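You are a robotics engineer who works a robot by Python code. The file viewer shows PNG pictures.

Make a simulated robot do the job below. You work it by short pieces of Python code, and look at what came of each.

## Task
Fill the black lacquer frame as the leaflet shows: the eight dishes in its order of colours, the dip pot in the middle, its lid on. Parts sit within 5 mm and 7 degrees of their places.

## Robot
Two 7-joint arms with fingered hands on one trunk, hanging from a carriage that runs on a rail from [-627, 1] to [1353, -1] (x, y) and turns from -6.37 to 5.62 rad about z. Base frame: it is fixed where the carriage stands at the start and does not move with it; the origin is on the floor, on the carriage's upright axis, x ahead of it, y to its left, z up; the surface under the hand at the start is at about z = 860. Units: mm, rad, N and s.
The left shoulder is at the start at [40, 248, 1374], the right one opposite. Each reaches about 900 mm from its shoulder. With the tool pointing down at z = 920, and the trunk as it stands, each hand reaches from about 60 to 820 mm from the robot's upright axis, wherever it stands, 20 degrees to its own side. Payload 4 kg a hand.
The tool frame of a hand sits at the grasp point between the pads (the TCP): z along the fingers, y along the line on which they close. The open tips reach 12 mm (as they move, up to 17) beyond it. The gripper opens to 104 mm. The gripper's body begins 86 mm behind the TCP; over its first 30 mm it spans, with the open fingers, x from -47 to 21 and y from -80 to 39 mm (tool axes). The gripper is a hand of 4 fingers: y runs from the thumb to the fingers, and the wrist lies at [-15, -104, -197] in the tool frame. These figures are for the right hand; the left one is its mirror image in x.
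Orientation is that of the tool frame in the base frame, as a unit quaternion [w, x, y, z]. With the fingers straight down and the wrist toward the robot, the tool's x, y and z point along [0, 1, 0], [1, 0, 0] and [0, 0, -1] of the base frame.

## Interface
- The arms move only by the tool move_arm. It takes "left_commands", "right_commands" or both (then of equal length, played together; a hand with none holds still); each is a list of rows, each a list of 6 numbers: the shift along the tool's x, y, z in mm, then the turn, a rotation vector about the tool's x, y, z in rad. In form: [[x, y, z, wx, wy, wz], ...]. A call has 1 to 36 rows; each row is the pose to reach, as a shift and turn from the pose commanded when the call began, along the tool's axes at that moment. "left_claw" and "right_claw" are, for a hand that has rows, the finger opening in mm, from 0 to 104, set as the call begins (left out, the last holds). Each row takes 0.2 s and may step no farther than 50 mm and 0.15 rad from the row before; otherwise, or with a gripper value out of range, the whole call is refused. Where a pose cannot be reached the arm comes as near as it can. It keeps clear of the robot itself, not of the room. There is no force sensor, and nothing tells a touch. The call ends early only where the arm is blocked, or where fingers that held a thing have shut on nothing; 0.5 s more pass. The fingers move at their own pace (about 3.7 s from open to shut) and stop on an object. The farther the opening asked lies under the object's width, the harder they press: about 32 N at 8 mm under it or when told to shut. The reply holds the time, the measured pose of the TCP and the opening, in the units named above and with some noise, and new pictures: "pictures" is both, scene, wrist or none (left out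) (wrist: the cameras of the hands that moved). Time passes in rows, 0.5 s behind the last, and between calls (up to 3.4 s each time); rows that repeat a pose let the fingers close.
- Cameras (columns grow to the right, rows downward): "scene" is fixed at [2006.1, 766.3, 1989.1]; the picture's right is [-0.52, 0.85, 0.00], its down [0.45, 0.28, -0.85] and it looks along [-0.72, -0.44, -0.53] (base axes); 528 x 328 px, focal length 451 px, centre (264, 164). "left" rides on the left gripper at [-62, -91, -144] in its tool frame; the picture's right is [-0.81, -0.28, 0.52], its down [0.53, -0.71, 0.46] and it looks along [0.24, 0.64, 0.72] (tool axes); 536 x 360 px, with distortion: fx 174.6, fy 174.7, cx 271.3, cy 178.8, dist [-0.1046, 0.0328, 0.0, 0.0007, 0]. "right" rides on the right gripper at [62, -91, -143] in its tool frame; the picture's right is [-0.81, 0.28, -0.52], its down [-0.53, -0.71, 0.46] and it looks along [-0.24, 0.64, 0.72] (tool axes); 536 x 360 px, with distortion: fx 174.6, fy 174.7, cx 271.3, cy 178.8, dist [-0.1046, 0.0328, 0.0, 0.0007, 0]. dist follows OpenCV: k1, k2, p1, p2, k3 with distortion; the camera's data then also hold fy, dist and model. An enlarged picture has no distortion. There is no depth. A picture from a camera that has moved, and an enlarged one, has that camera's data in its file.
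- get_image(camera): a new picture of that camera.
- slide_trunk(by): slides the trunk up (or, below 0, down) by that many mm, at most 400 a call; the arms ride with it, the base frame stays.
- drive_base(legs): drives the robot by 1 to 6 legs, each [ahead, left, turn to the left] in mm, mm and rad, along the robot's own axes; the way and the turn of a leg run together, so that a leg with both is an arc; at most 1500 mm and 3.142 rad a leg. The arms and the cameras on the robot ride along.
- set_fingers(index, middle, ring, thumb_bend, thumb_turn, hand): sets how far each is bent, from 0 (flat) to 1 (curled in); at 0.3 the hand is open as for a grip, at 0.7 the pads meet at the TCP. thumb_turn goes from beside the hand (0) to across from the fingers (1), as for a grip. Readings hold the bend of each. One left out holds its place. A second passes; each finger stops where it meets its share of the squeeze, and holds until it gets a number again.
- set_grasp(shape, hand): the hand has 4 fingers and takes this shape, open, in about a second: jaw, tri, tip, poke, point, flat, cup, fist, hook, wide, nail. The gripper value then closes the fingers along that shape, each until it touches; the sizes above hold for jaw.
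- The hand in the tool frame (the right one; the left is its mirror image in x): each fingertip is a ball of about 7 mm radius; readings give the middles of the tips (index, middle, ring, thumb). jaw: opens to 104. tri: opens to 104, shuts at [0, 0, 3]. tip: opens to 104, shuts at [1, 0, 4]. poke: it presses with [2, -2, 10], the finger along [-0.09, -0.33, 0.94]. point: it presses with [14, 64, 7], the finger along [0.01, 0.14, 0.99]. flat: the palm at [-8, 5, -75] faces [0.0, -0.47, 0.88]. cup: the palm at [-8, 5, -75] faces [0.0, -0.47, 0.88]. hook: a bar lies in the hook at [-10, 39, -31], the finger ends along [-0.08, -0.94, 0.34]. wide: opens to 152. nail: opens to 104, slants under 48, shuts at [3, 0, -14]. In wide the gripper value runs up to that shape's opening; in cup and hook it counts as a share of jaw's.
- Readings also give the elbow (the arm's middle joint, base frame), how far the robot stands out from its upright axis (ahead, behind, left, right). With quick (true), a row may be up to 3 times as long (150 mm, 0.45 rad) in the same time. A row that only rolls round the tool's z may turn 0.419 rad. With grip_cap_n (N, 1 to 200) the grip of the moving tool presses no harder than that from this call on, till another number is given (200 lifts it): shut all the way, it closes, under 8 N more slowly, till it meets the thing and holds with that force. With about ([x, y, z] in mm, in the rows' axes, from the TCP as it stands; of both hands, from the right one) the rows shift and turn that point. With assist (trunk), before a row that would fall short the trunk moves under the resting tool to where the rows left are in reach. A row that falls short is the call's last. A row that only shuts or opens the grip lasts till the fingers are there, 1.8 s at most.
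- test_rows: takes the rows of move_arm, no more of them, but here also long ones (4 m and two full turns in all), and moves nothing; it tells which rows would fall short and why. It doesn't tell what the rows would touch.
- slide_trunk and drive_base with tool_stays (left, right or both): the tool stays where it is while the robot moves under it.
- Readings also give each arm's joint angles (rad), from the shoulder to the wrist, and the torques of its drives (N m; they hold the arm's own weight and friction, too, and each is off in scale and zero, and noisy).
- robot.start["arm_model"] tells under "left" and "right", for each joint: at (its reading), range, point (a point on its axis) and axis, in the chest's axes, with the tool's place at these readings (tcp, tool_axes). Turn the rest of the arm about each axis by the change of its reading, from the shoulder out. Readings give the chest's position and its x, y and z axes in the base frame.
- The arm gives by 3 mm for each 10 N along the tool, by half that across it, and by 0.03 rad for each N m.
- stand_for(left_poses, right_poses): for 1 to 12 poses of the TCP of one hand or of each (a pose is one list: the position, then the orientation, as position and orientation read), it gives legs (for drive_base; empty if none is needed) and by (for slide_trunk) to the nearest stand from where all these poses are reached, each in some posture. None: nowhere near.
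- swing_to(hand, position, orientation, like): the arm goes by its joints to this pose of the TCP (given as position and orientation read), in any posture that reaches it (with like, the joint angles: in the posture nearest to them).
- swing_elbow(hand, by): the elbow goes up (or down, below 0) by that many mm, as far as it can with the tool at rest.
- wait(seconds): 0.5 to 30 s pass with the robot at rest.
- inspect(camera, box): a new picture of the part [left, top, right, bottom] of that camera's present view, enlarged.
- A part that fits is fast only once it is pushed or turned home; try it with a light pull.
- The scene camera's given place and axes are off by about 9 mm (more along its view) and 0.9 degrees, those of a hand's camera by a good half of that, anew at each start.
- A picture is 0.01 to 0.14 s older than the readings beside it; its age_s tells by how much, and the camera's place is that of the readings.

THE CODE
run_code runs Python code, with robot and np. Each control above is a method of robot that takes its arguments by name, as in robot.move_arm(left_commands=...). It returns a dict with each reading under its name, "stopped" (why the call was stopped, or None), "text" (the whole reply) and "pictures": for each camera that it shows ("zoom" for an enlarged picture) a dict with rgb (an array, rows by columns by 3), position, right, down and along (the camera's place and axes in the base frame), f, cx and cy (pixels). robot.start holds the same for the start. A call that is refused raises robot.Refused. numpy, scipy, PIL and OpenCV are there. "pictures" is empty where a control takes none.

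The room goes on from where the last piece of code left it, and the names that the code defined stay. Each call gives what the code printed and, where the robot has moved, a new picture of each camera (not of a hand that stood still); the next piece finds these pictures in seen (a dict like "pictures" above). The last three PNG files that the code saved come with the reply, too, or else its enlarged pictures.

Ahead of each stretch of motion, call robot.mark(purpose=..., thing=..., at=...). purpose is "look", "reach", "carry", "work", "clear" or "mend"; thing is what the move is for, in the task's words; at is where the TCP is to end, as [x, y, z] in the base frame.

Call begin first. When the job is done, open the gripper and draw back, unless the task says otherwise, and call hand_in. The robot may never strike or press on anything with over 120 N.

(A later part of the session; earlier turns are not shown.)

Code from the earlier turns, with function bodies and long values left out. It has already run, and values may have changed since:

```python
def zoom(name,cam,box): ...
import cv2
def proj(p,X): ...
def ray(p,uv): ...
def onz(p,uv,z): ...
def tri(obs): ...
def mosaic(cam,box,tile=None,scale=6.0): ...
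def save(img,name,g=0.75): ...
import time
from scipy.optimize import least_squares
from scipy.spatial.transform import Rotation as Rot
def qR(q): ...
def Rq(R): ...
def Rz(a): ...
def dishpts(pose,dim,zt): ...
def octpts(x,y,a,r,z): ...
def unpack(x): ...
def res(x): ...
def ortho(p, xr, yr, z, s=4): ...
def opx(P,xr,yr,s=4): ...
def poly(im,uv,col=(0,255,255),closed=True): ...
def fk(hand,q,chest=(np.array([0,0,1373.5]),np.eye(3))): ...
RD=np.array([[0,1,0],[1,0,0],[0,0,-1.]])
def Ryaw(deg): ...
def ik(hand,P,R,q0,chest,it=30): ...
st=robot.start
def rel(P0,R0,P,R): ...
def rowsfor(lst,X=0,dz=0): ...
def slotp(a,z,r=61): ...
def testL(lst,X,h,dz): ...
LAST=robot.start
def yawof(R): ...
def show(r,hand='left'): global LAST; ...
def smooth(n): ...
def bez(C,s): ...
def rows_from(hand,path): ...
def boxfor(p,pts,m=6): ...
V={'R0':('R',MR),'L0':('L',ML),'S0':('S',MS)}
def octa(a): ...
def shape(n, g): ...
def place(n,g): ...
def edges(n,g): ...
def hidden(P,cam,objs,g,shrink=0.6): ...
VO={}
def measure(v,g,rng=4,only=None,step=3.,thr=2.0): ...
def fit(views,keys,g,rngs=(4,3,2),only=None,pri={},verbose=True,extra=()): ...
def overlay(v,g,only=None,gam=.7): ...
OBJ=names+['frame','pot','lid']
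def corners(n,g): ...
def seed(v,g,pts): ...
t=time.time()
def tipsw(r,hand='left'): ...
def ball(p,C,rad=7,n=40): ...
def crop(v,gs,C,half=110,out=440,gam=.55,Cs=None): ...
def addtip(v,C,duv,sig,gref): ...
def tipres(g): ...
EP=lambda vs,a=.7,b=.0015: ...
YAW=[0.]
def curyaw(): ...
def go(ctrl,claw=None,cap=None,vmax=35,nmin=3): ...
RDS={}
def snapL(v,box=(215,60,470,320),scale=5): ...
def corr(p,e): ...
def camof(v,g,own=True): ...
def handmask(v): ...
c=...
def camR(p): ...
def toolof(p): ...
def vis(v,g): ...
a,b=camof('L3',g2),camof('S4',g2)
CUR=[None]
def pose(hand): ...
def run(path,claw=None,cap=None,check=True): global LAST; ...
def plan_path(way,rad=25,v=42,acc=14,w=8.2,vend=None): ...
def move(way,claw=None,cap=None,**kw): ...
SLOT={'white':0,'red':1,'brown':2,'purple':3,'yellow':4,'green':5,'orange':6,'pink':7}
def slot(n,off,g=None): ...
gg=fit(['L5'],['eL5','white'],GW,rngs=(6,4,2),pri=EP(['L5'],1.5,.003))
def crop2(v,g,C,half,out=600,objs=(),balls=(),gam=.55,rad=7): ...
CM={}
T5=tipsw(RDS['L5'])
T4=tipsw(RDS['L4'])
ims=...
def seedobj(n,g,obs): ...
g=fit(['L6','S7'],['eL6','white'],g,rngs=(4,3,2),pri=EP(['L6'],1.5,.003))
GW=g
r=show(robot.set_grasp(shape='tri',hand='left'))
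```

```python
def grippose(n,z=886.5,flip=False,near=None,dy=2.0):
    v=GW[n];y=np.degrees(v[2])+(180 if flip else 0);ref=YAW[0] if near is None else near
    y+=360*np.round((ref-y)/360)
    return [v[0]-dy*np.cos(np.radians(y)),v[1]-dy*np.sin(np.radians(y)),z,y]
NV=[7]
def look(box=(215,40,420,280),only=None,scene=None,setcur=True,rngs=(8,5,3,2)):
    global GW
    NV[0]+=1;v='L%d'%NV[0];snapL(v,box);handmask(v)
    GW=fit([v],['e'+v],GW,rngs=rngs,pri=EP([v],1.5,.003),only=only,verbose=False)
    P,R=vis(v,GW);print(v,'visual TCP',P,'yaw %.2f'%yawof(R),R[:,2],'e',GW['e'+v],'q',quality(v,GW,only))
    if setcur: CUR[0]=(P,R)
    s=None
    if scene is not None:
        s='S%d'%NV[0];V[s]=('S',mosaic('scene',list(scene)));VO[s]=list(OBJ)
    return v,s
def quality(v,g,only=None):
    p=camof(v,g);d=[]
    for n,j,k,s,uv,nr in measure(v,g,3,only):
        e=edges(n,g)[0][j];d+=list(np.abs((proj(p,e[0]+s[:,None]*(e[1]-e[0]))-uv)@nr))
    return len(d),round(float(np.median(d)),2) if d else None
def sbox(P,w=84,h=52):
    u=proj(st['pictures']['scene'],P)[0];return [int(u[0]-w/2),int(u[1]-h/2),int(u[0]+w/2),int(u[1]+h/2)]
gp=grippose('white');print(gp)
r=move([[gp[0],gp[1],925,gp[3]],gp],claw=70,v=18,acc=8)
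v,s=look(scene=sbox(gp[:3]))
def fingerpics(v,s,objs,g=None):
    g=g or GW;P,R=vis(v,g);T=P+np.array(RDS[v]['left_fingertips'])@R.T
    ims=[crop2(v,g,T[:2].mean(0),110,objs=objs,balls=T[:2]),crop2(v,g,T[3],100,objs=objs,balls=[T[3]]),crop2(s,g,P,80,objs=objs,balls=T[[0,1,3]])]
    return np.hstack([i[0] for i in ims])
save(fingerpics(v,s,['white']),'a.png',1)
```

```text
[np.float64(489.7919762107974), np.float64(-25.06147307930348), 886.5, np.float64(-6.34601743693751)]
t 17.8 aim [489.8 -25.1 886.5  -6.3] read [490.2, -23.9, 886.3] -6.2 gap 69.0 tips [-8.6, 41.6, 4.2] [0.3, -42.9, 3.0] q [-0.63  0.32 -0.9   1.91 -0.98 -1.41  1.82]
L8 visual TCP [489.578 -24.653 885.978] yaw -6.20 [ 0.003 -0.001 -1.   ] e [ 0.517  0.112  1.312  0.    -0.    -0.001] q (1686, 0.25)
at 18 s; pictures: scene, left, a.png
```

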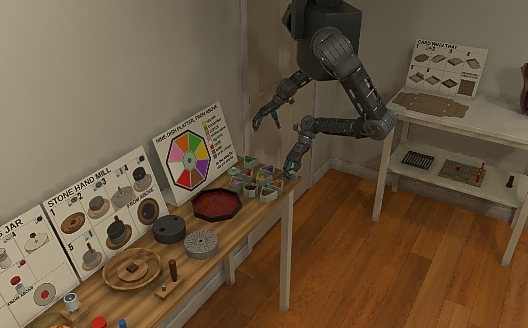

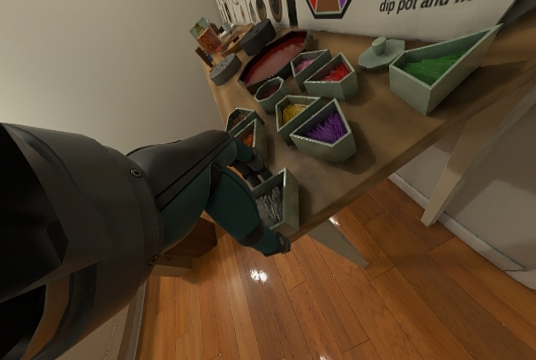

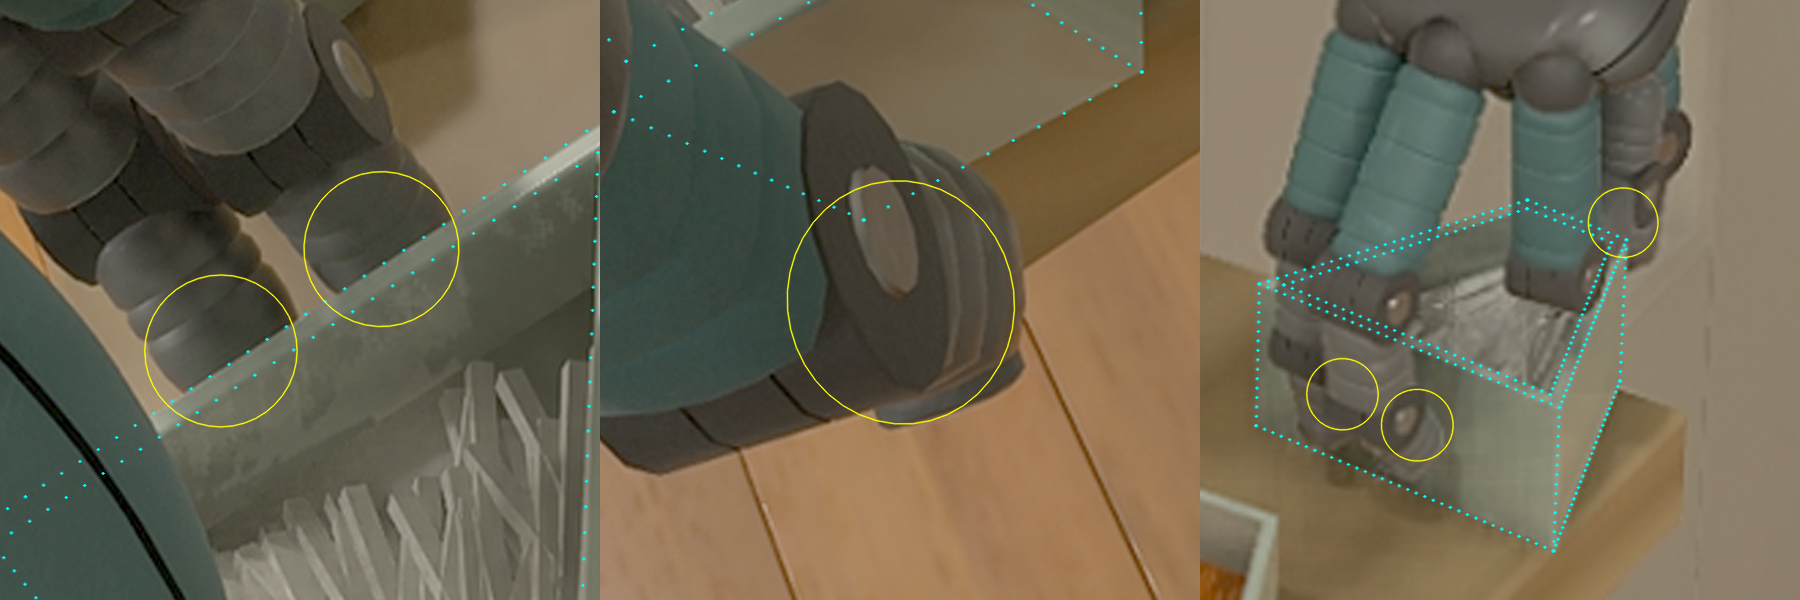

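```python
def hold(n,claw,cap=None):
    global LAST
    kw={} if cap is None else {'grip_cap_n':cap}
    r=robot.move_arm(left_commands=[[0,0,0,0,0,0]]*n,left_claw=claw,**kw);LAST=r
    print('t',r['clock'],r['stopped'],'gap',r['left_finger_gap'],r['left_fingertips'],r['left_bend']);return r
r=hold(3,44,9)
v,s=look(scene=sbox(gp[:3]),only=[o for o in OBJ if o!='white'])
VO[s]=list(OBJ)
def sixdof(n,g):
    t,R=place(n,g);return np.r_[g[n][:3],t[2],0,0] if len(g[n])==3 else g[n]
g=dict(GW);g['white']=sixdof('white',g)
g=fit([v,s],['white'],g,rngs=(6,4,2),only=['white'])
save(fingerpics(v,s,['white'],g),'a.png',1)
print(robot.test_rows(left_commands=[[0,0,0,0,0,0]])['text'])
```

```text
t 19.2 None gap 53.4 [[-9.0, 34.5, 4.0], [8.8, 35.0, 3.3], [24.8, -5.9, -63.2], [0.0, -34.3, 2.9]] [0.49, 0.49, 1.0, 0.5, 1.0]
L9 visual TCP [489.782 -24.688 886.174] yaw -6.19 [ 0.002 -0.001 -1.   ] e [ 0.456  0.165  1.352  0.    -0.    -0.001] q (1598, 0.25)
{'L9': (85, 0.48), 'S9': (128, 0.3)}
white [492.5947 -25.3852  -0.1165 857.7665  -0.0054   0.0012] +- [0.2128 0.135  0.0028 0.1806 0.0041 0.0038]
every row is in reach
left fingertips at the last pose, as now bent (base frame): [[524.0, -37.0, 883.0], [526.0, -19.0, 883.0], [487.0, 1.0, 950.0], [457.0, -21.0, 884.0]]
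at 19 s; pictures: scene, left, a.png
```

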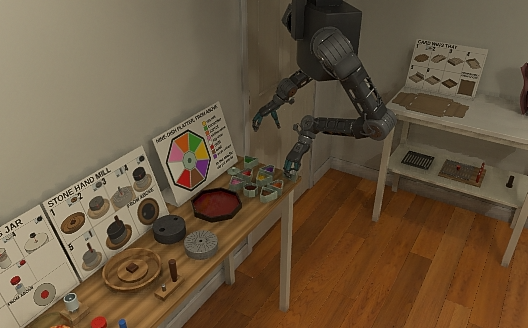

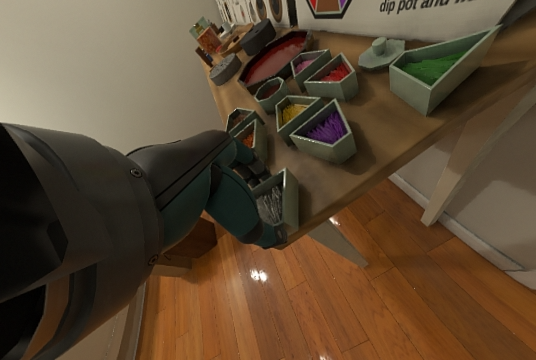

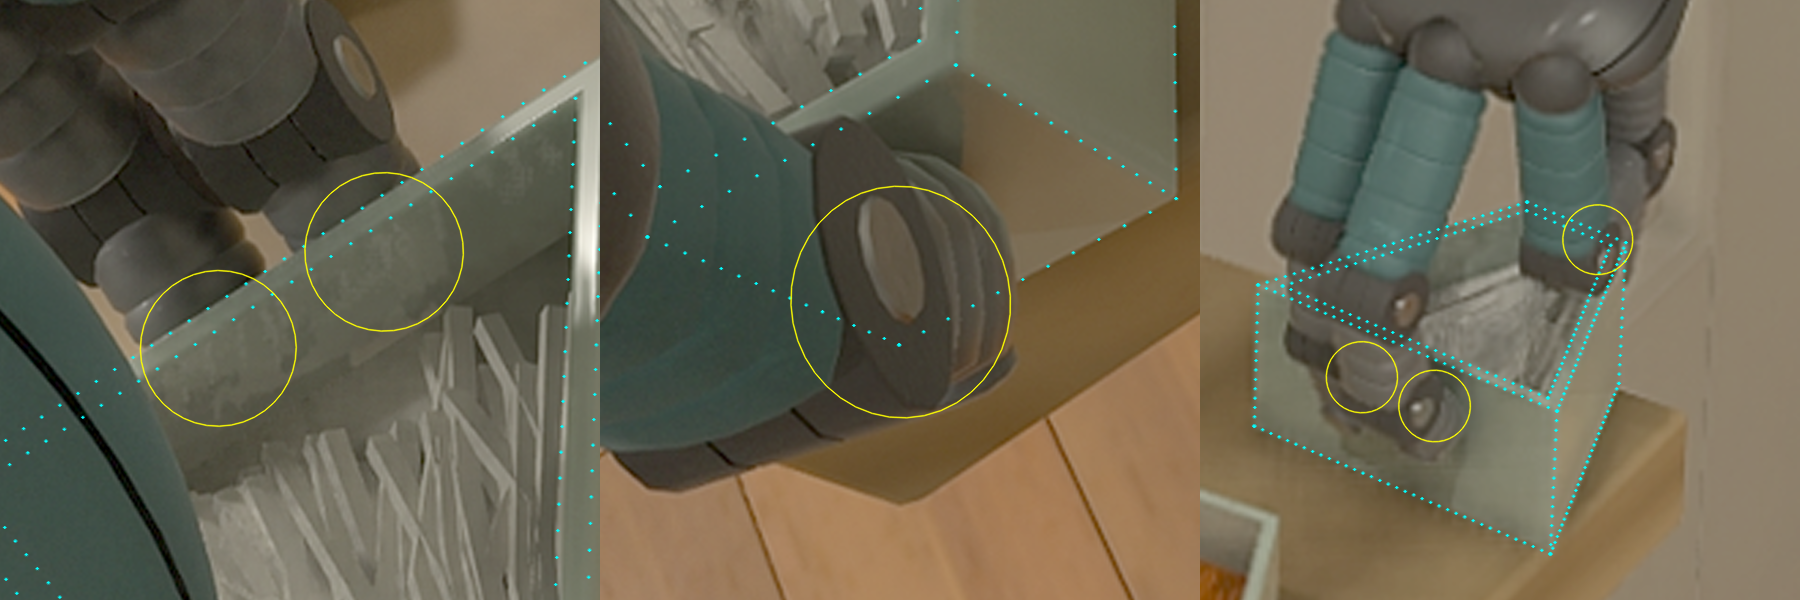

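```python
P,R=CUR[0];t_,R_=place('white',g);HELD=(R.T@(t_-P),R.T@R_);print(HELD[0])
y=curyaw()
r=run([[P[0],P[1],P[2]+d,y] for d in (1,3.5,6)])
def heldpose(P,R):
    t=P+R@HELD[0];Q=R@HELD[1];a=np.arctan2(Q[1,0],Q[0,0]);rv=Rot.from_matrix(Rz(-a)@Q).as_rotvec()
    return np.r_[t[:2],a,t[2],rv[:2]]
def lookheld(n,box=(215,40,420,280),rngs=(8,5,3,2),usescene=True):
    global HELD,GW
    v,s=look(box,scene=sbox(CUR[0][0]-[0,0,15]),only=[o for o in OBJ if o!=n]) if not GW.__setitem__(n,heldpose(*CUR[0])) else None
    P,R=CUR[0];GW[n]=heldpose(P,R)
    GW=fit([v,s] if usescene else [v],[n],GW,rngs=rngs,only=[n],pri={n:(GW[n].copy(),np.array([2,2,.03,2,.03,.03]))})
    t_,R_=place(n,GW);HELD=(R.T@(t_-P),R.T@R_);print('in hand',HELD[0])
    return v,s
v,s=lookheld('white')
save(fingerpics(v,s,['white']),'a.png',1)
```

```text
[-0.359  2.799 28.415]
t 20.1 aim [489.8 -24.7 892.2  -6.2] read [491.1, -24.4, 892.8] -6.2 gap 53.1 tips [-8.9, 33.5, 4.0] [0.0, -34.3, 2.9] q [-0.64  0.32 -0.9   1.93 -0.98 -1.42  1.81]
L10 visual TCP [489.534 -24.486 892.049] yaw -6.19 [ 0.002 -0.002 -1.   ] e [-0.052 -0.197  1.773 -0.001  0.     0.   ] q (1638, 0.25)
{'L10': (82, 0.3), 'S10': (131, 0.34)}
white [492.3028 -24.9642  -0.1222 863.3907   0.0011   0.0003] +- [0.2487 0.1359 0.0028 0.193  0.0042 0.0043]
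in hand [-0.135  2.74  28.665]
at 20 s; pictures: scene, left, a.png
```

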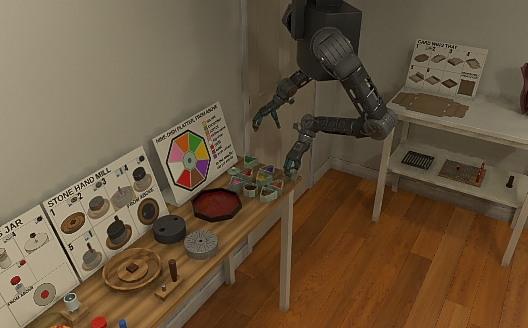

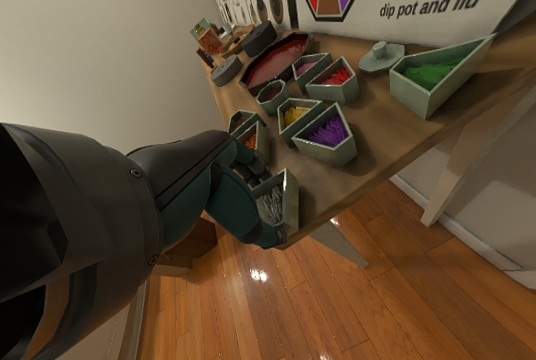

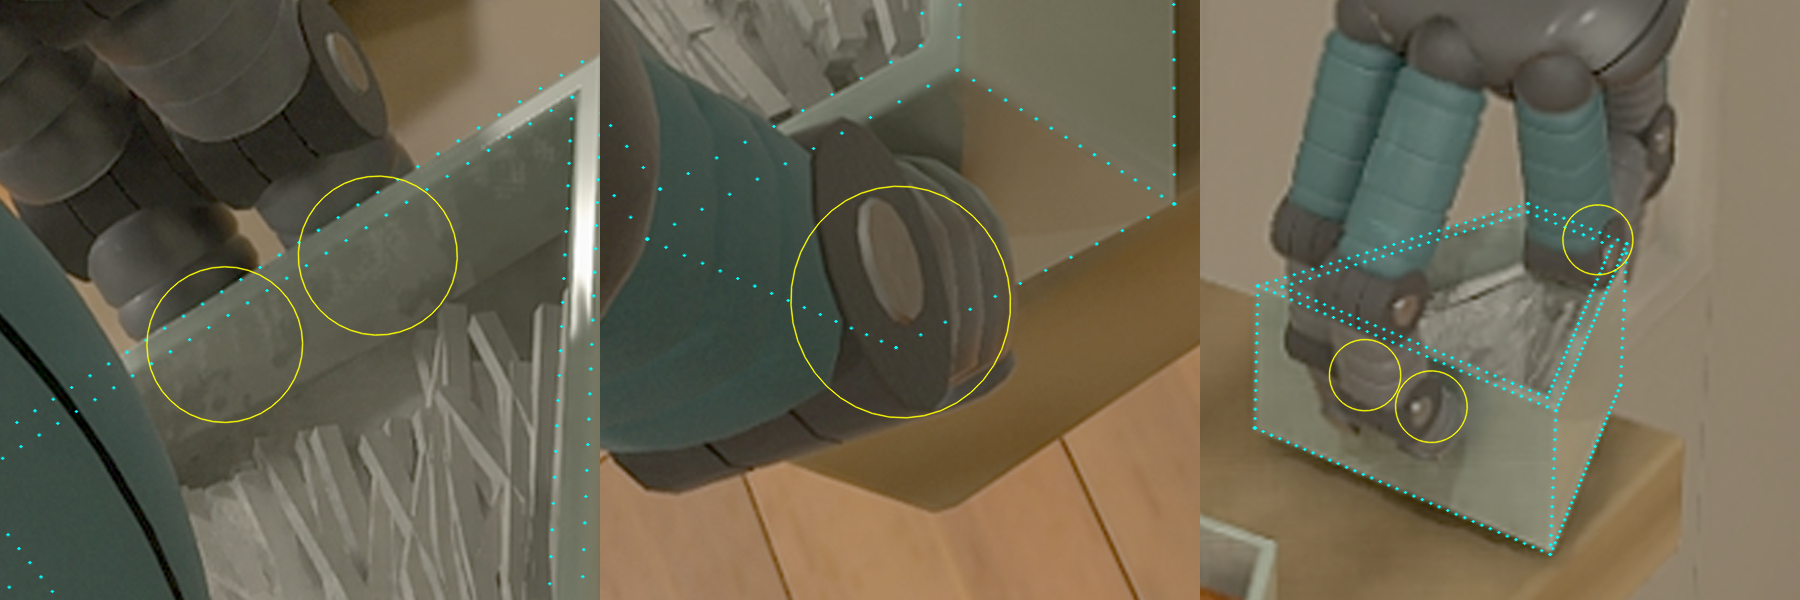

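```python
def toolfor(xya,zb,near=None):
    # TCP pose (upright tool) that puts the held thing's base centre at x, y, zb with that yaw
    Q=RD@HELD[1];y=np.degrees(xya[2]-np.arctan2(Q[1,0],Q[0,0]));ref=YAW[0] if near is None else near
    y+=360*np.round((ref-y)/360)
    return [*(np.r_[xya[:2],zb]-Ryaw(y)@HELD[0]),y]
ZT=GW['zt'][0];ZF=ZT+GW['fdim'][3];ZR=ZT+GW['fdim'][2];H=GW['ddim'][2]
robot.mark(purpose='carry',thing='egg white dish',at=[904,-181,894])
tg=toolfor(slot('white',1.0),ZR+8);P=CUR[0][0];zc=ZT+H+13+HELD[0][2]
path=plan_path([[P[0],P[1],zc,curyaw()],[tg[0],tg[1],zc,tg[3]],tg],rad=[14,25],v=32,acc=6);print(path)
r=run(path)
v,s=lookheld('white',box=(200,120,420,345))
save(overlay(v,GW),'a.png',1);save(fingerpics(v,s,['white','frame']),'b.png',1)
```

```text
[[ 489.534  -24.486  895.049   -6.186]
 [ 489.534  -24.486  904.046   -6.186]
 [ 489.534  -24.486  917.892   -6.186]
 [ 492.221  -25.5    928.81    -6.114]
 [ 501.615  -29.043  932.999   -5.863]
 [ 517.253  -34.942  933.032   -5.444]
 [ 538.503  -42.958  933.032   -4.876]
 [ 565.36   -53.089  933.032   -4.157]
 [ 595.288  -64.378  933.032   -3.357]
 [ 625.223  -75.67   933.032   -2.556]
 [ 655.159  -86.962  933.032   -1.755]
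 [ 685.094  -98.253  933.032   -0.955]
 [ 715.03  -109.545  933.032   -0.154]
 [ 744.965 -120.837  933.032    0.647]
 [ 774.9   -132.129  933.032    1.448]
 [ 803.482 -142.911  933.032    2.212]
 [ 828.718 -152.43   933.032    2.887]
 [ 850.588 -160.68   933.032    3.472]
 [ 869.095 -167.66   933.032    3.967]
 [ 884.233 -173.371  932.909    4.372]
 [ 895.722 -177.704  930.438    4.68 ]
 [ 902.114 -180.115  924.839    4.851]
 [ 903.64  -180.691  919.764    4.891]
 [ 903.75  -180.733  917.944    4.894]]
t 25.4 aim [ 903.8 -180.7  917.9    4.9] read [905.2, -181.7, 914.9] 4.5 gap 53.2 tips [-8.9, 33.5, 4.0] [0.8, -33.8, 3.2] q [ 0.18  0.24 -0.39  1.41 -0.33 -1.3   1.3 ]
L11 visual TCP [ 905.629 -182.75   915.173] yaw 4.55 [-0.003  0.007 -1.   ] e [ 0.894 -1.851  0.597 -0.001 -0.001 -0.002] q (148, 0.75)
{'L11': (88, 0.53), 'S11': (154, 0.76)}
white [ 907.4452 -182.0219    0.0526  887.6788    0.0221    0.0118] +- [0.1626 0.1458 0.0027 0.1171 0.004  0.0034]
in hand [ 0.387  1.93  27.493]
at 25 s; pictures: scene, left, a.png, b.png
```

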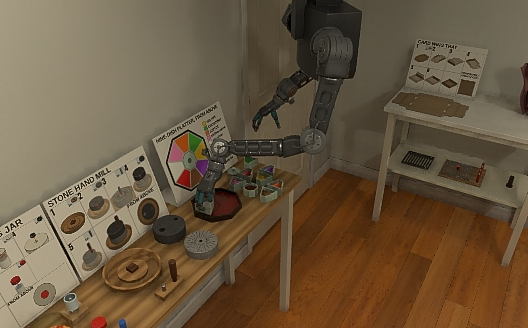

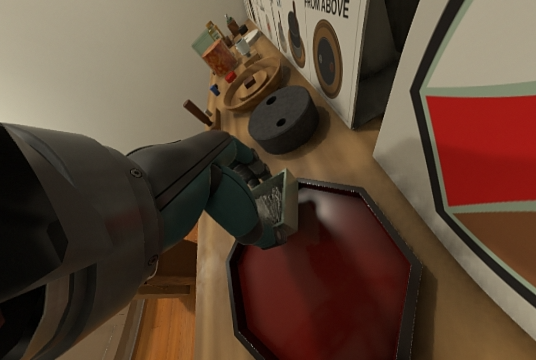

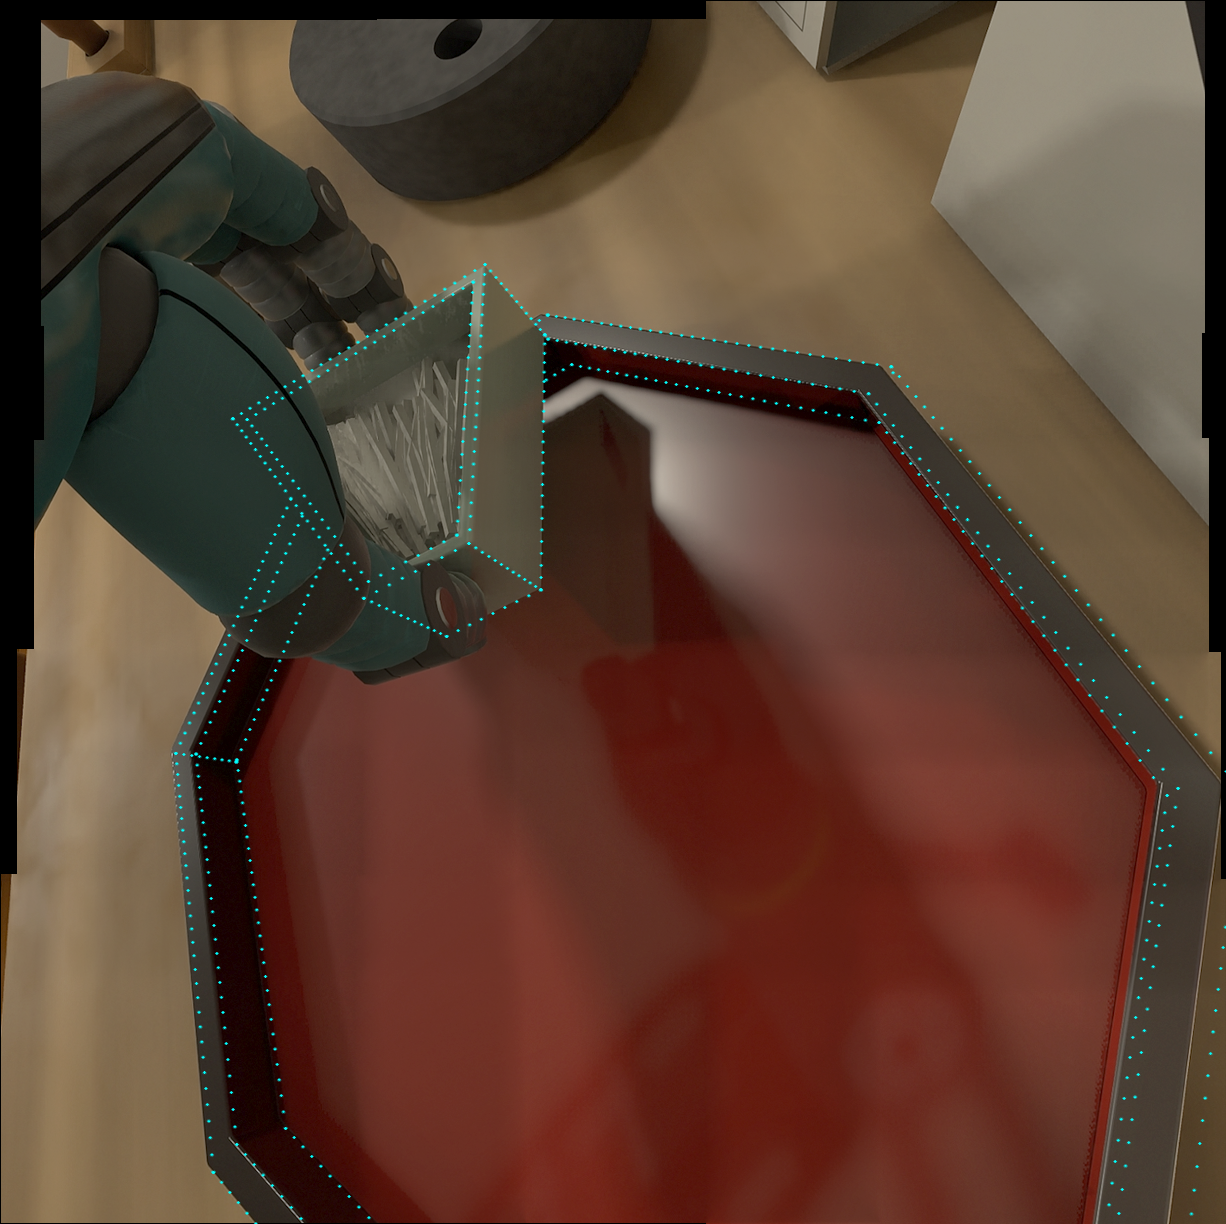

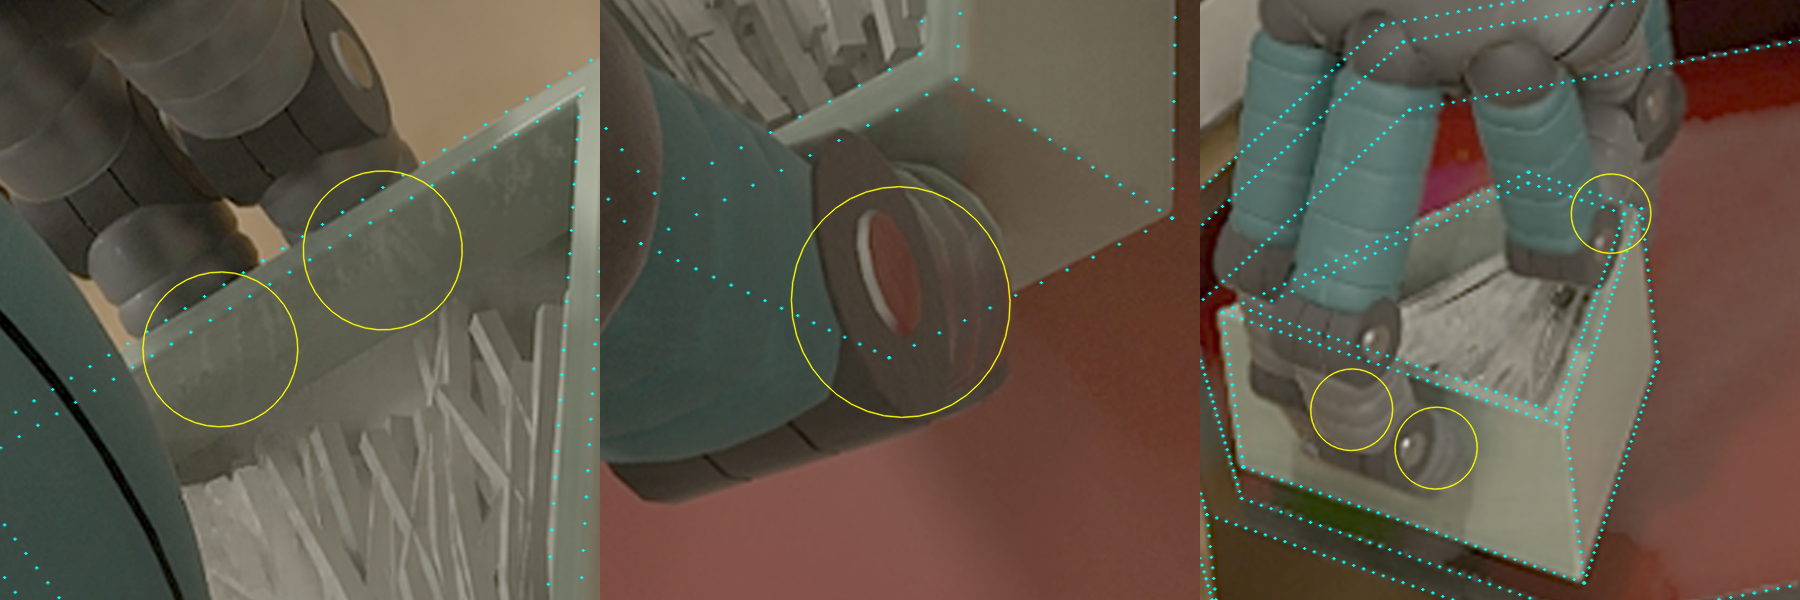

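```python
g=dict(GW);g['e'+v]=np.zeros(6)
g=fit([v],['e'+v],g,rngs=(28,16,8,4,3,2),pri=EP([v],2.5,.003),only=['frame'])
P,R=vis(v,g);print(P,yawof(R),R[:,2])
HELD=(np.array([-.135,2.5,28.665]),HELD[1]);g['white']=heldpose(P,R);g['white'][4:]=0
ga=fit([v],['white'],g,rngs=(8,5,3,2),only=['white'],pri={'white':(g['white'].copy(),np.array([2,2,.03,.5,.01,.01]))})
gb=fit([v,s],['white'],ga,rngs=(5,3,2),only=['white'],pri={'white':(g['white'].copy(),np.array([2,2,.03,2,.03,.03]))})
save(overlay(v,gb),'a.png',1);save(cv2.resize(overlay(s,ga,['white','frame']),None,fx=2.5,fy=2.5,interpolation=cv2.INTER_CUBIC),'b.png',1)
```

```text
{'L11': (243, 0.51)}
eL11 [ 2.337  -2.5254 -0.0955 -0.0047  0.0004 -0.0007] +- [0.5043 0.3794 0.2258 0.0018 0.0022 0.0015]
[ 904.734 -184.299  914.911] 4.579748514384272 [-0.007  0.008 -1.   ]
{'L11': (86, 0.41)}
white [ 907.3708 -183.2055    0.049   886.086     0.0144    0.009 ] +- [0.398  0.1865 0.0037 0.3921 0.0044 0.005 ]
{'L11': (86, 0.43), 'S11': (150, 0.33)}
white [ 906.7773 -183.2926    0.0536  886.8562    0.0225    0.013 ] +- [0.1603 0.1387 0.0026 0.1134 0.0038 0.0034]
at 25 s; pictures: a.png, b.png
```

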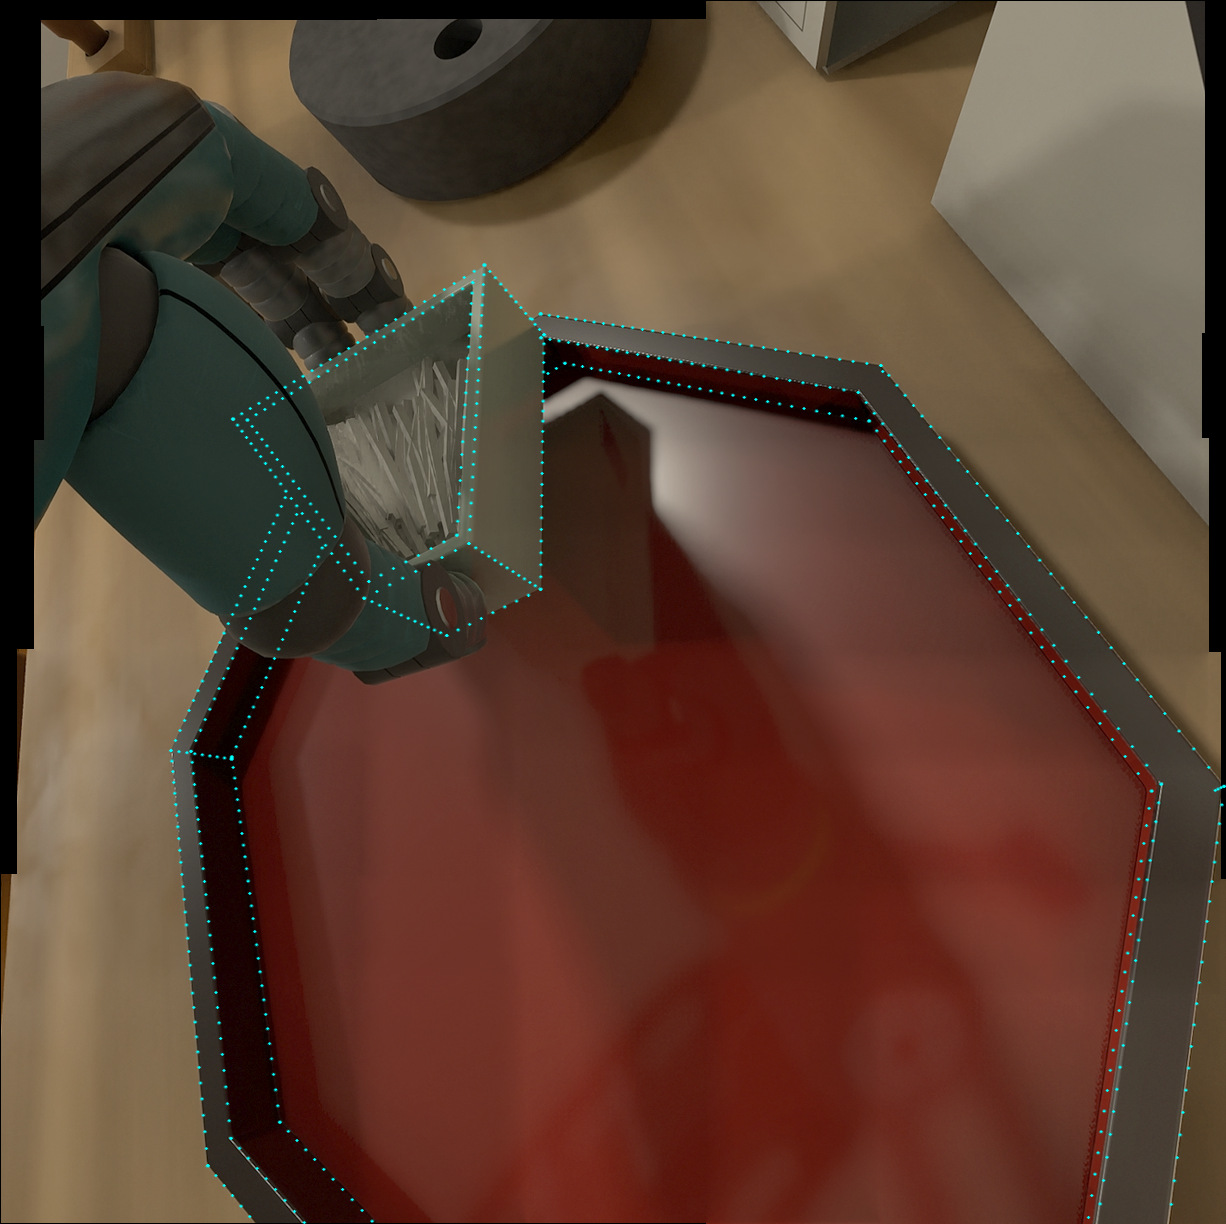

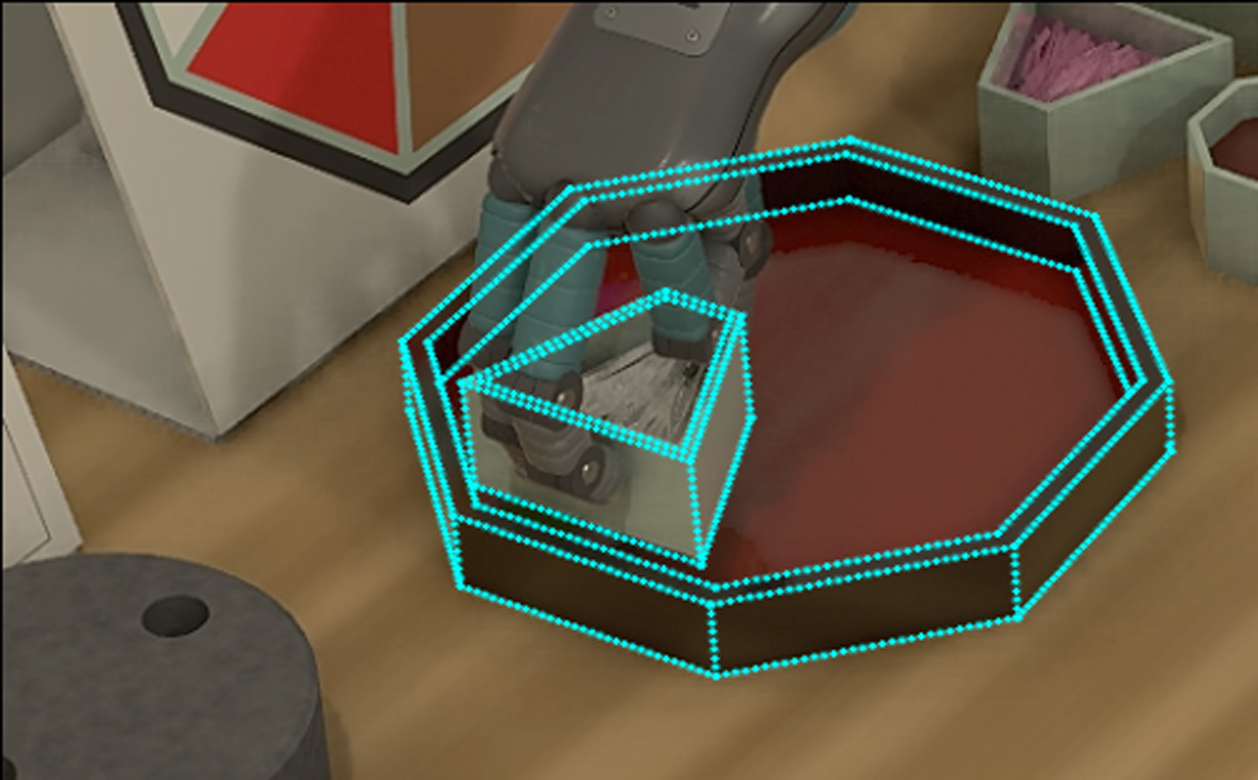

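```python
def cmdframe():
    key='left fingertips at the last pose, as now bent (base frame)'
    def at(d): return np.array(robot.test_rows(left_commands=[[*map(float,d),0,0,0]])[key]).mean(0)
    o=at([0,0,0]);A=np.stack([(at(e*2000)-o)/2000 for e in np.eye(3)],1);U,_,Vt=np.linalg.svd(A);Rc=U@Vt
    return o-Rc@np.array(LAST['left_fingertips']).mean(0),Rc
t=time.time();Pc,Rc=cmdframe();print(Pc,yawof(Rc),Rc[:,2],time.time()-t)
TILT=[np.eye(3)]
def rows_from(hand,path):
    P,R=pose(hand);Rc=cmdframe()[1]
    return [[float(x) for x in (*(Rc.T@(np.array(p[:3])-P)),*(Rc.T@Rot.from_matrix(Ryaw(p[3])@TILT[0]@R.T).as_rotvec()))] for p in path]
def run(path,claw=None,cap=None,check=True):
    global LAST
    rows=rows_from('left',path)
    if check:
        t=robot.test_rows(left_commands=rows)['text']
        if 'fall short' in t: raise RuntimeError(t)
    kw={}
    if claw is not None: kw['left_claw']=claw
    if cap is not None: kw['grip_cap_n']=cap
    r=robot.move_arm(left_commands=rows,**kw);YAW[0]=path[-1][3];LAST=r
    CUR[0]=(np.array(path[-1][:3],float),Ryaw(path[-1][3])@TILT[0])
    print('t',r['clock'],len(path),'rows, aim',np.round(path[-1],1),'read',r['left_position'],'%.1f'%yawof(qR(r['left_orientation'])),'gap',r['left_finger_gap'],'q',np.round(r['left_joint angles'],2))
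    if r['stopped']:
        CUR[0]=None;raise RuntimeError(r['text'])
    return r
def level():
    z=HELD[1][:,2];ax=np.cross(z,[0,0,-1]);TILT[0]=Rot.from_rotvec(ax).as_matrix()
def toolfor(xya,zb,near=None):
    Q=RD@TILT[0]@HELD[1];y=np.degrees(xya[2]-np.arctan2(Q[1,0],Q[0,0]));ref=YAW[0] if near is None else near
    y+=360*np.round((ref-y)/360)
    return [*(np.r_[xya[:2],zb]-Ryaw(y)@TILT[0]@HELD[0]),y]
GW=gb;GW['white']=(ga['white']+gb['white'])/2;CUR[0]=P,R=vis(v,GW);t_,R_=place('white',GW);HELD=(R.T@(t_-P),R.T@R_);print(HELD[0])
c=corners('white',GW)[5]
for z in (835,840,845,850): print((z+c[2])/2,proj(camof(v,GW),[c[0],c[1],z]))
level()
a=toolfor(slot('white',1.0),ZR+3);b=toolfor(slot('white',2.2),ZF+4);c=toolfor(slot('white',2.3),ZF+1.0);print(np.array([a,b,c]))
r=move([a,b,c],v=7,acc=3,rad=3)
```

```text
Traceback (most recent call last):
  File "code33", line 6, in <module>
    t=time.time();Pc,Rc=cmdframe();print(Pc,yawof(Rc),Rc[:,2],time.time()-t)
                        ~~~~~~~~^^
  File "code33", line 4, in cmdframe
    o=at([0,0,0]);A=np.stack([(at(e*2000)-o)/2000 for e in np.eye(3)],1);U,_,Vt=np.linalg.svd(A);Rc=U@Vt
                               ~~^^^^^^^^
  File "code33", line 3, in at
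    def at(d): return np.array(robot.test_rows(left_commands=[[*map(float,d),0,0,0]])[key]).mean(0)
                               ~~~~~~~~~~~~~~~^^^^^^^^^^^^^^^^^^^^^^^^^^^^^^^^^^^^^^^
Refused: 2000.0 is not a number from -1500 to 1500
at 25 s; pictures: scene
```

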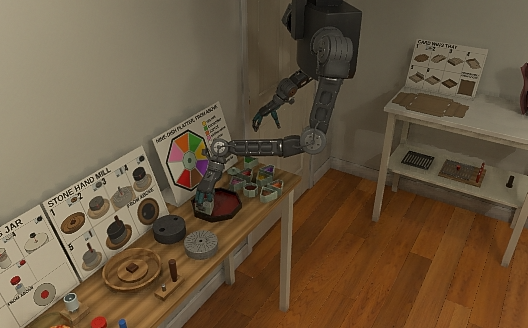

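```python
FB=(200,120,420,345)
def inslot(n,g=None):
    g=g or GW;s0=slot(n,0,g);d=Rz(-s0[2])[:2,:2]@(g[n][:2]-s0[:2]);t,R=place(n,g)
    print('%s: out %.2f side %.2f turn %.2f deg, over floor %.2f, tilt %s'%(n,d[0],d[1],np.degrees((g[n][2]-s0[2]+np.pi)%(2*np.pi)-np.pi),t[2]-ZF,R[:2,2]))
def lookheld(n,box=FB,rngs=(8,5,3,2),usescene=True,r0=(28,16,8,4,3,2)):
    global HELD,GW
    GW[n]=heldpose(*CUR[0])
    v,s=look(box,scene=sbox(CUR[0][0]-[0,0,15]),only=[o for o in OBJ if o!=n],rngs=r0)
    P,R=CUR[0];GW[n]=h=heldpose(P,R)
    ga=fit([v],[n],GW,rngs=rngs,only=[n],pri={n:(h,np.array([2,2,.03,.5,.01,.01]))},verbose=False);print('hand  ',ga[n],quality(v,ga,[n]))
    GW=ga
    if usescene:
        gb=fit([v,s],[n],ga,rngs=(4,3,2),only=[n],pri={n:(h,np.array([2,2,.03,2,.03,.03]))},verbose=False);print('+scene',gb[n],quality(v,gb,[n]),quality(s,gb,[n]))
        if np.abs(gb[n]-ga[n])[[0,1,3]].max()<1.5: GW[n]=(ga[n]+gb[n])/2
    t_,R_=place(n,GW);HELD=(R.T@(t_-P),R.T@R_);print('in hand',HELD[0])
    if n in SLOT: inslot(n)
    return v,s
v,s=lookheld('white')
save(overlay(v,GW),'a.png',1);save(cv2.resize(V[s][1]['rgb'],None,fx=2.5,fy=2.5,interpolation=cv2.INTER_CUBIC),'b.png',.6)
print(LAST['left_fingertips'],LAST['left_joint torques'],RDS['L11']['left_joint torques'])
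```

```text
L12 visual TCP [ 904.682 -184.25   914.987] yaw 4.54 [-0.007  0.007 -1.   ] e [ 2.066 -2.344 -0.199 -0.004  0.002 -0.001] q (244, 0.5)
hand   [ 906.966 -183.195    0.051  886.552    0.018    0.013] (92, 0.5)
+scene [ 906.762 -183.288    0.052  886.909    0.021    0.013] (93, 0.5) (149, 0.27)
in hand [ 0.631  2.435 28.247]
white: out 1.19 side -2.63 turn -1.12 deg, over floor 21.05, tilt [ 0.014 -0.019]
[[-8.9, 33.5, 4.0], [9.4, 35.0, 5.0], [25.6, -4.0, -66.0], [0.8, -33.8, 3.2]] [10.63, 2.82, 3.62, 6.43, -0.55, 0.32, 0.12] [10.63, 2.82, 3.62, 6.43, -0.55, 0.32, 0.12]
at 25 s; pictures: a.png, b.png
```

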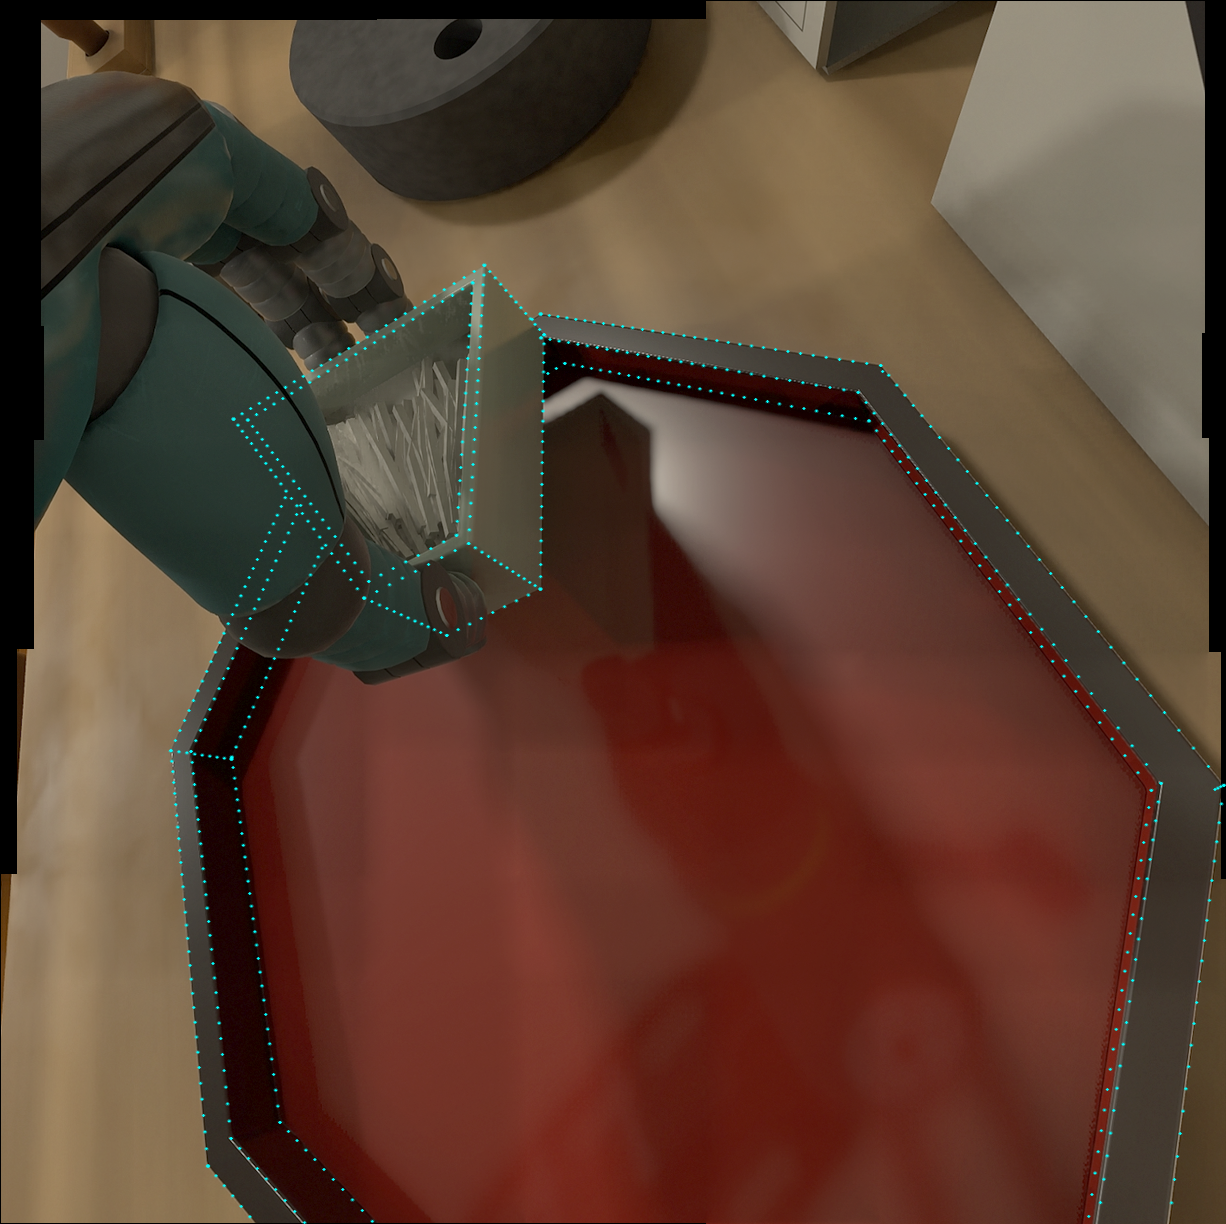

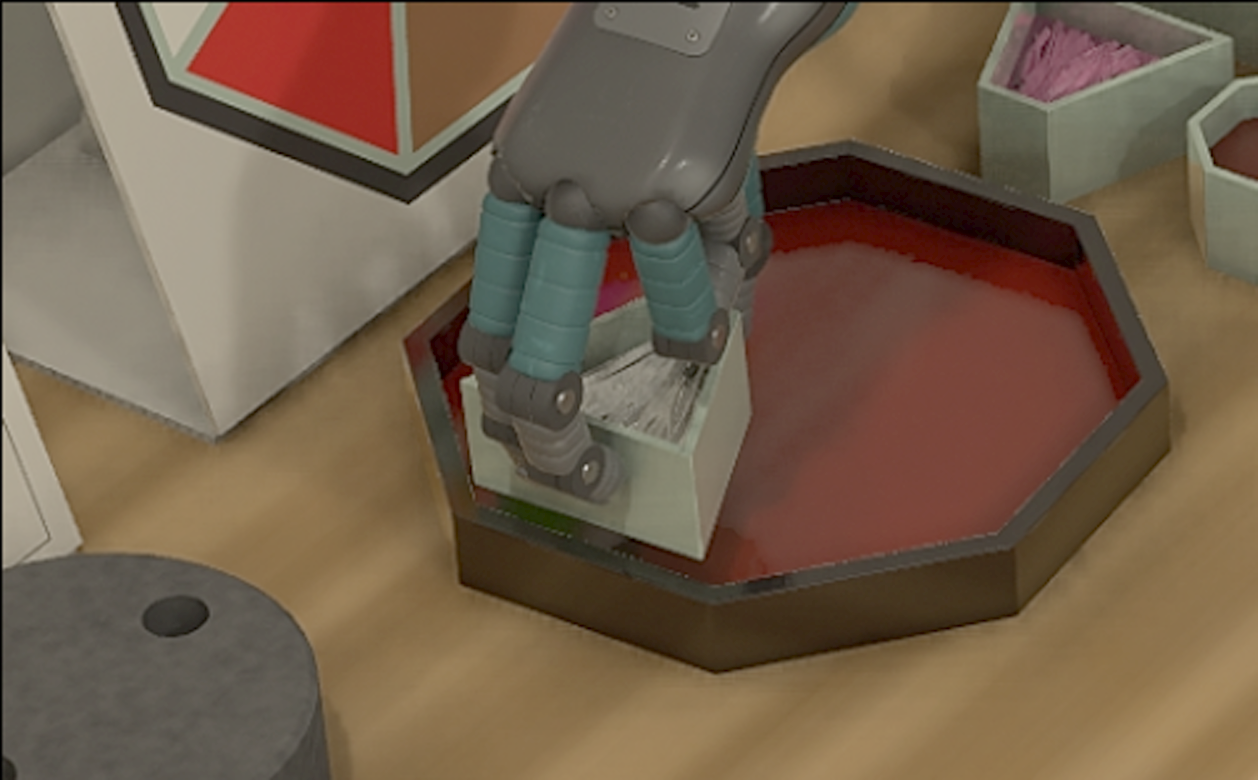

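```python
def cmdframe():
    key='left fingertips at the last pose, as now bent (base frame)'
    def at(d): return np.array(robot.test_rows(left_commands=[[*map(float,d),0,0,0]])[key]).mean(0)
    o=at([0,0,0]);A=np.stack([(at(e*1400)-o)/1400 for e in np.eye(3)],1);U,sv,Vt=np.linalg.svd(A);Rc=U@Vt
    assert np.abs(sv-1).max()<.01,sv
    return o-Rc@np.array(LAST['left_fingertips']).mean(0),Rc
t=time.time();Pc,Rc=cmdframe();print(Pc,yawof(Rc),Rc[:,2],time.time()-t)
TILT=[np.eye(3)]
def rows_from(hand,path):
    P,R=pose(hand);Rc=cmdframe()[1]
    return [[float(x) for x in (*(Rc.T@(np.array(p[:3])-P)),*(Rc.T@Rot.from_matrix(Ryaw(p[3])@TILT[0]@R.T).as_rotvec()))] for p in path]
def run(path,claw=None,cap=None,check=True):
    global LAST
    rows=rows_from('left',path)
    if check:
        t=robot.test_rows(left_commands=rows)['text']
        if 'fall short' in t: raise RuntimeError(t)
    kw={}
    if claw is not None: kw['left_claw']=claw
    if cap is not None: kw['grip_cap_n']=cap
    r=robot.move_arm(left_commands=rows,**kw);YAW[0]=path[-1][3];LAST=r
    CUR[0]=(np.array(path[-1][:3],float),Ryaw(path[-1][3])@TILT[0])
    print('t',r['clock'],len(path),'rows, aim',np.round(path[-1],1),'read',r['left_position'],'%.1f'%yawof(qR(r['left_orientation'])),'gap',r['left_finger_gap'],'q',np.round(r['left_joint angles'],2))
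    if r['stopped']:
        CUR[0]=None;raise RuntimeError(r['text'])
    return r
def level():
    z=HELD[1][:,2];ax=np.cross(z,[0,0,-1]);TILT[0]=Rot.from_rotvec(ax).as_matrix()
def toolfor(xya,zb,near=None):
    Q=RD@TILT[0]@HELD[1];y=np.degrees(xya[2]-np.arctan2(Q[1,0],Q[0,0]));ref=YAW[0] if near is None else near
    y+=360*np.round((ref-y)/360)
    return [*(np.r_[xya[:2],zb]-Ryaw(y)@TILT[0]@HELD[0]),y]
c=corners('white',GW)[5]
for z in (835,840,845,850): print((z+c[2])/2,proj(camof(v,GW),[c[0],c[1],z]))
level()
a=toolfor(slot('white',1.0),ZR+2.5);b=toolfor(slot('white',2.2),ZF+4);c=toolfor(slot('white',2.3),ZF+1.0);print(np.array([a,b,c]))
r=move([a,b,c],v=7,acc=3,rad=3)
v,s=lookheld('white')
save(overlay(v,GW),'a.png',1);save(cv2.resize(V[s][1]['rgb'],None,fx=2.5,fy=2.5,interpolation=cv2.INTER_CUBIC),'b.png',.6)
print(LAST['left_fingertips'],LAST['left_joint torques'])
```

```text
[ 904.591 -182.28   916.304] 4.692366360572827 [-0.004  0.004 -1.   ] 3.3631691932678223
860.327441085567 [[614.389 410.828]]
862.827441085567 [[608.315 404.257]]
865.327441085567 [[602.064 397.495]]
867.827441085567 [[595.63  390.535]]
[[ 903.931 -181.16   912.017    5.656]
 [ 905.128 -181.075  897.916    5.656]
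 [ 905.227 -181.068  894.916    5.656]]
t 27.2 7 rows, aim [ 905.2 -181.1  894.9    5.7] read [905.1, -180.8, 896.2] 5.8 gap 53.2 q [ 0.18  0.23 -0.39  1.36 -0.36 -1.24  1.36]
L13 visual TCP [ 904.715 -182.143  895.113] yaw 5.92 [ 0.007 -0.015 -1.   ] e [ 0.766 -1.404  0.561 -0.003  0.     0.001] q (202, 0.75)
hand   [ 907.425 -182.118    0.087  866.887   -0.006    0.004] (90, 0.5)
+scene [ 907.138 -182.159    0.09   867.181   -0.003    0.007] (92, 0.5) (127, 0.31)
in hand [ 0.167  2.406 28.093]
white: out 1.68 side -1.56 turn 0.99 deg, over floor 1.36, tilt [0.005 0.005]
[[-8.9, 33.5, 4.0], [9.4, 35.0, 5.0], [25.6, -4.0, -66.0], [0.3, -33.9, 2.4]] [10.27, 1.72, 3.12, 6.53, -0.69, 0.19, 0.15]
at 27 s; pictures: scene, left, a.png, b.png
```

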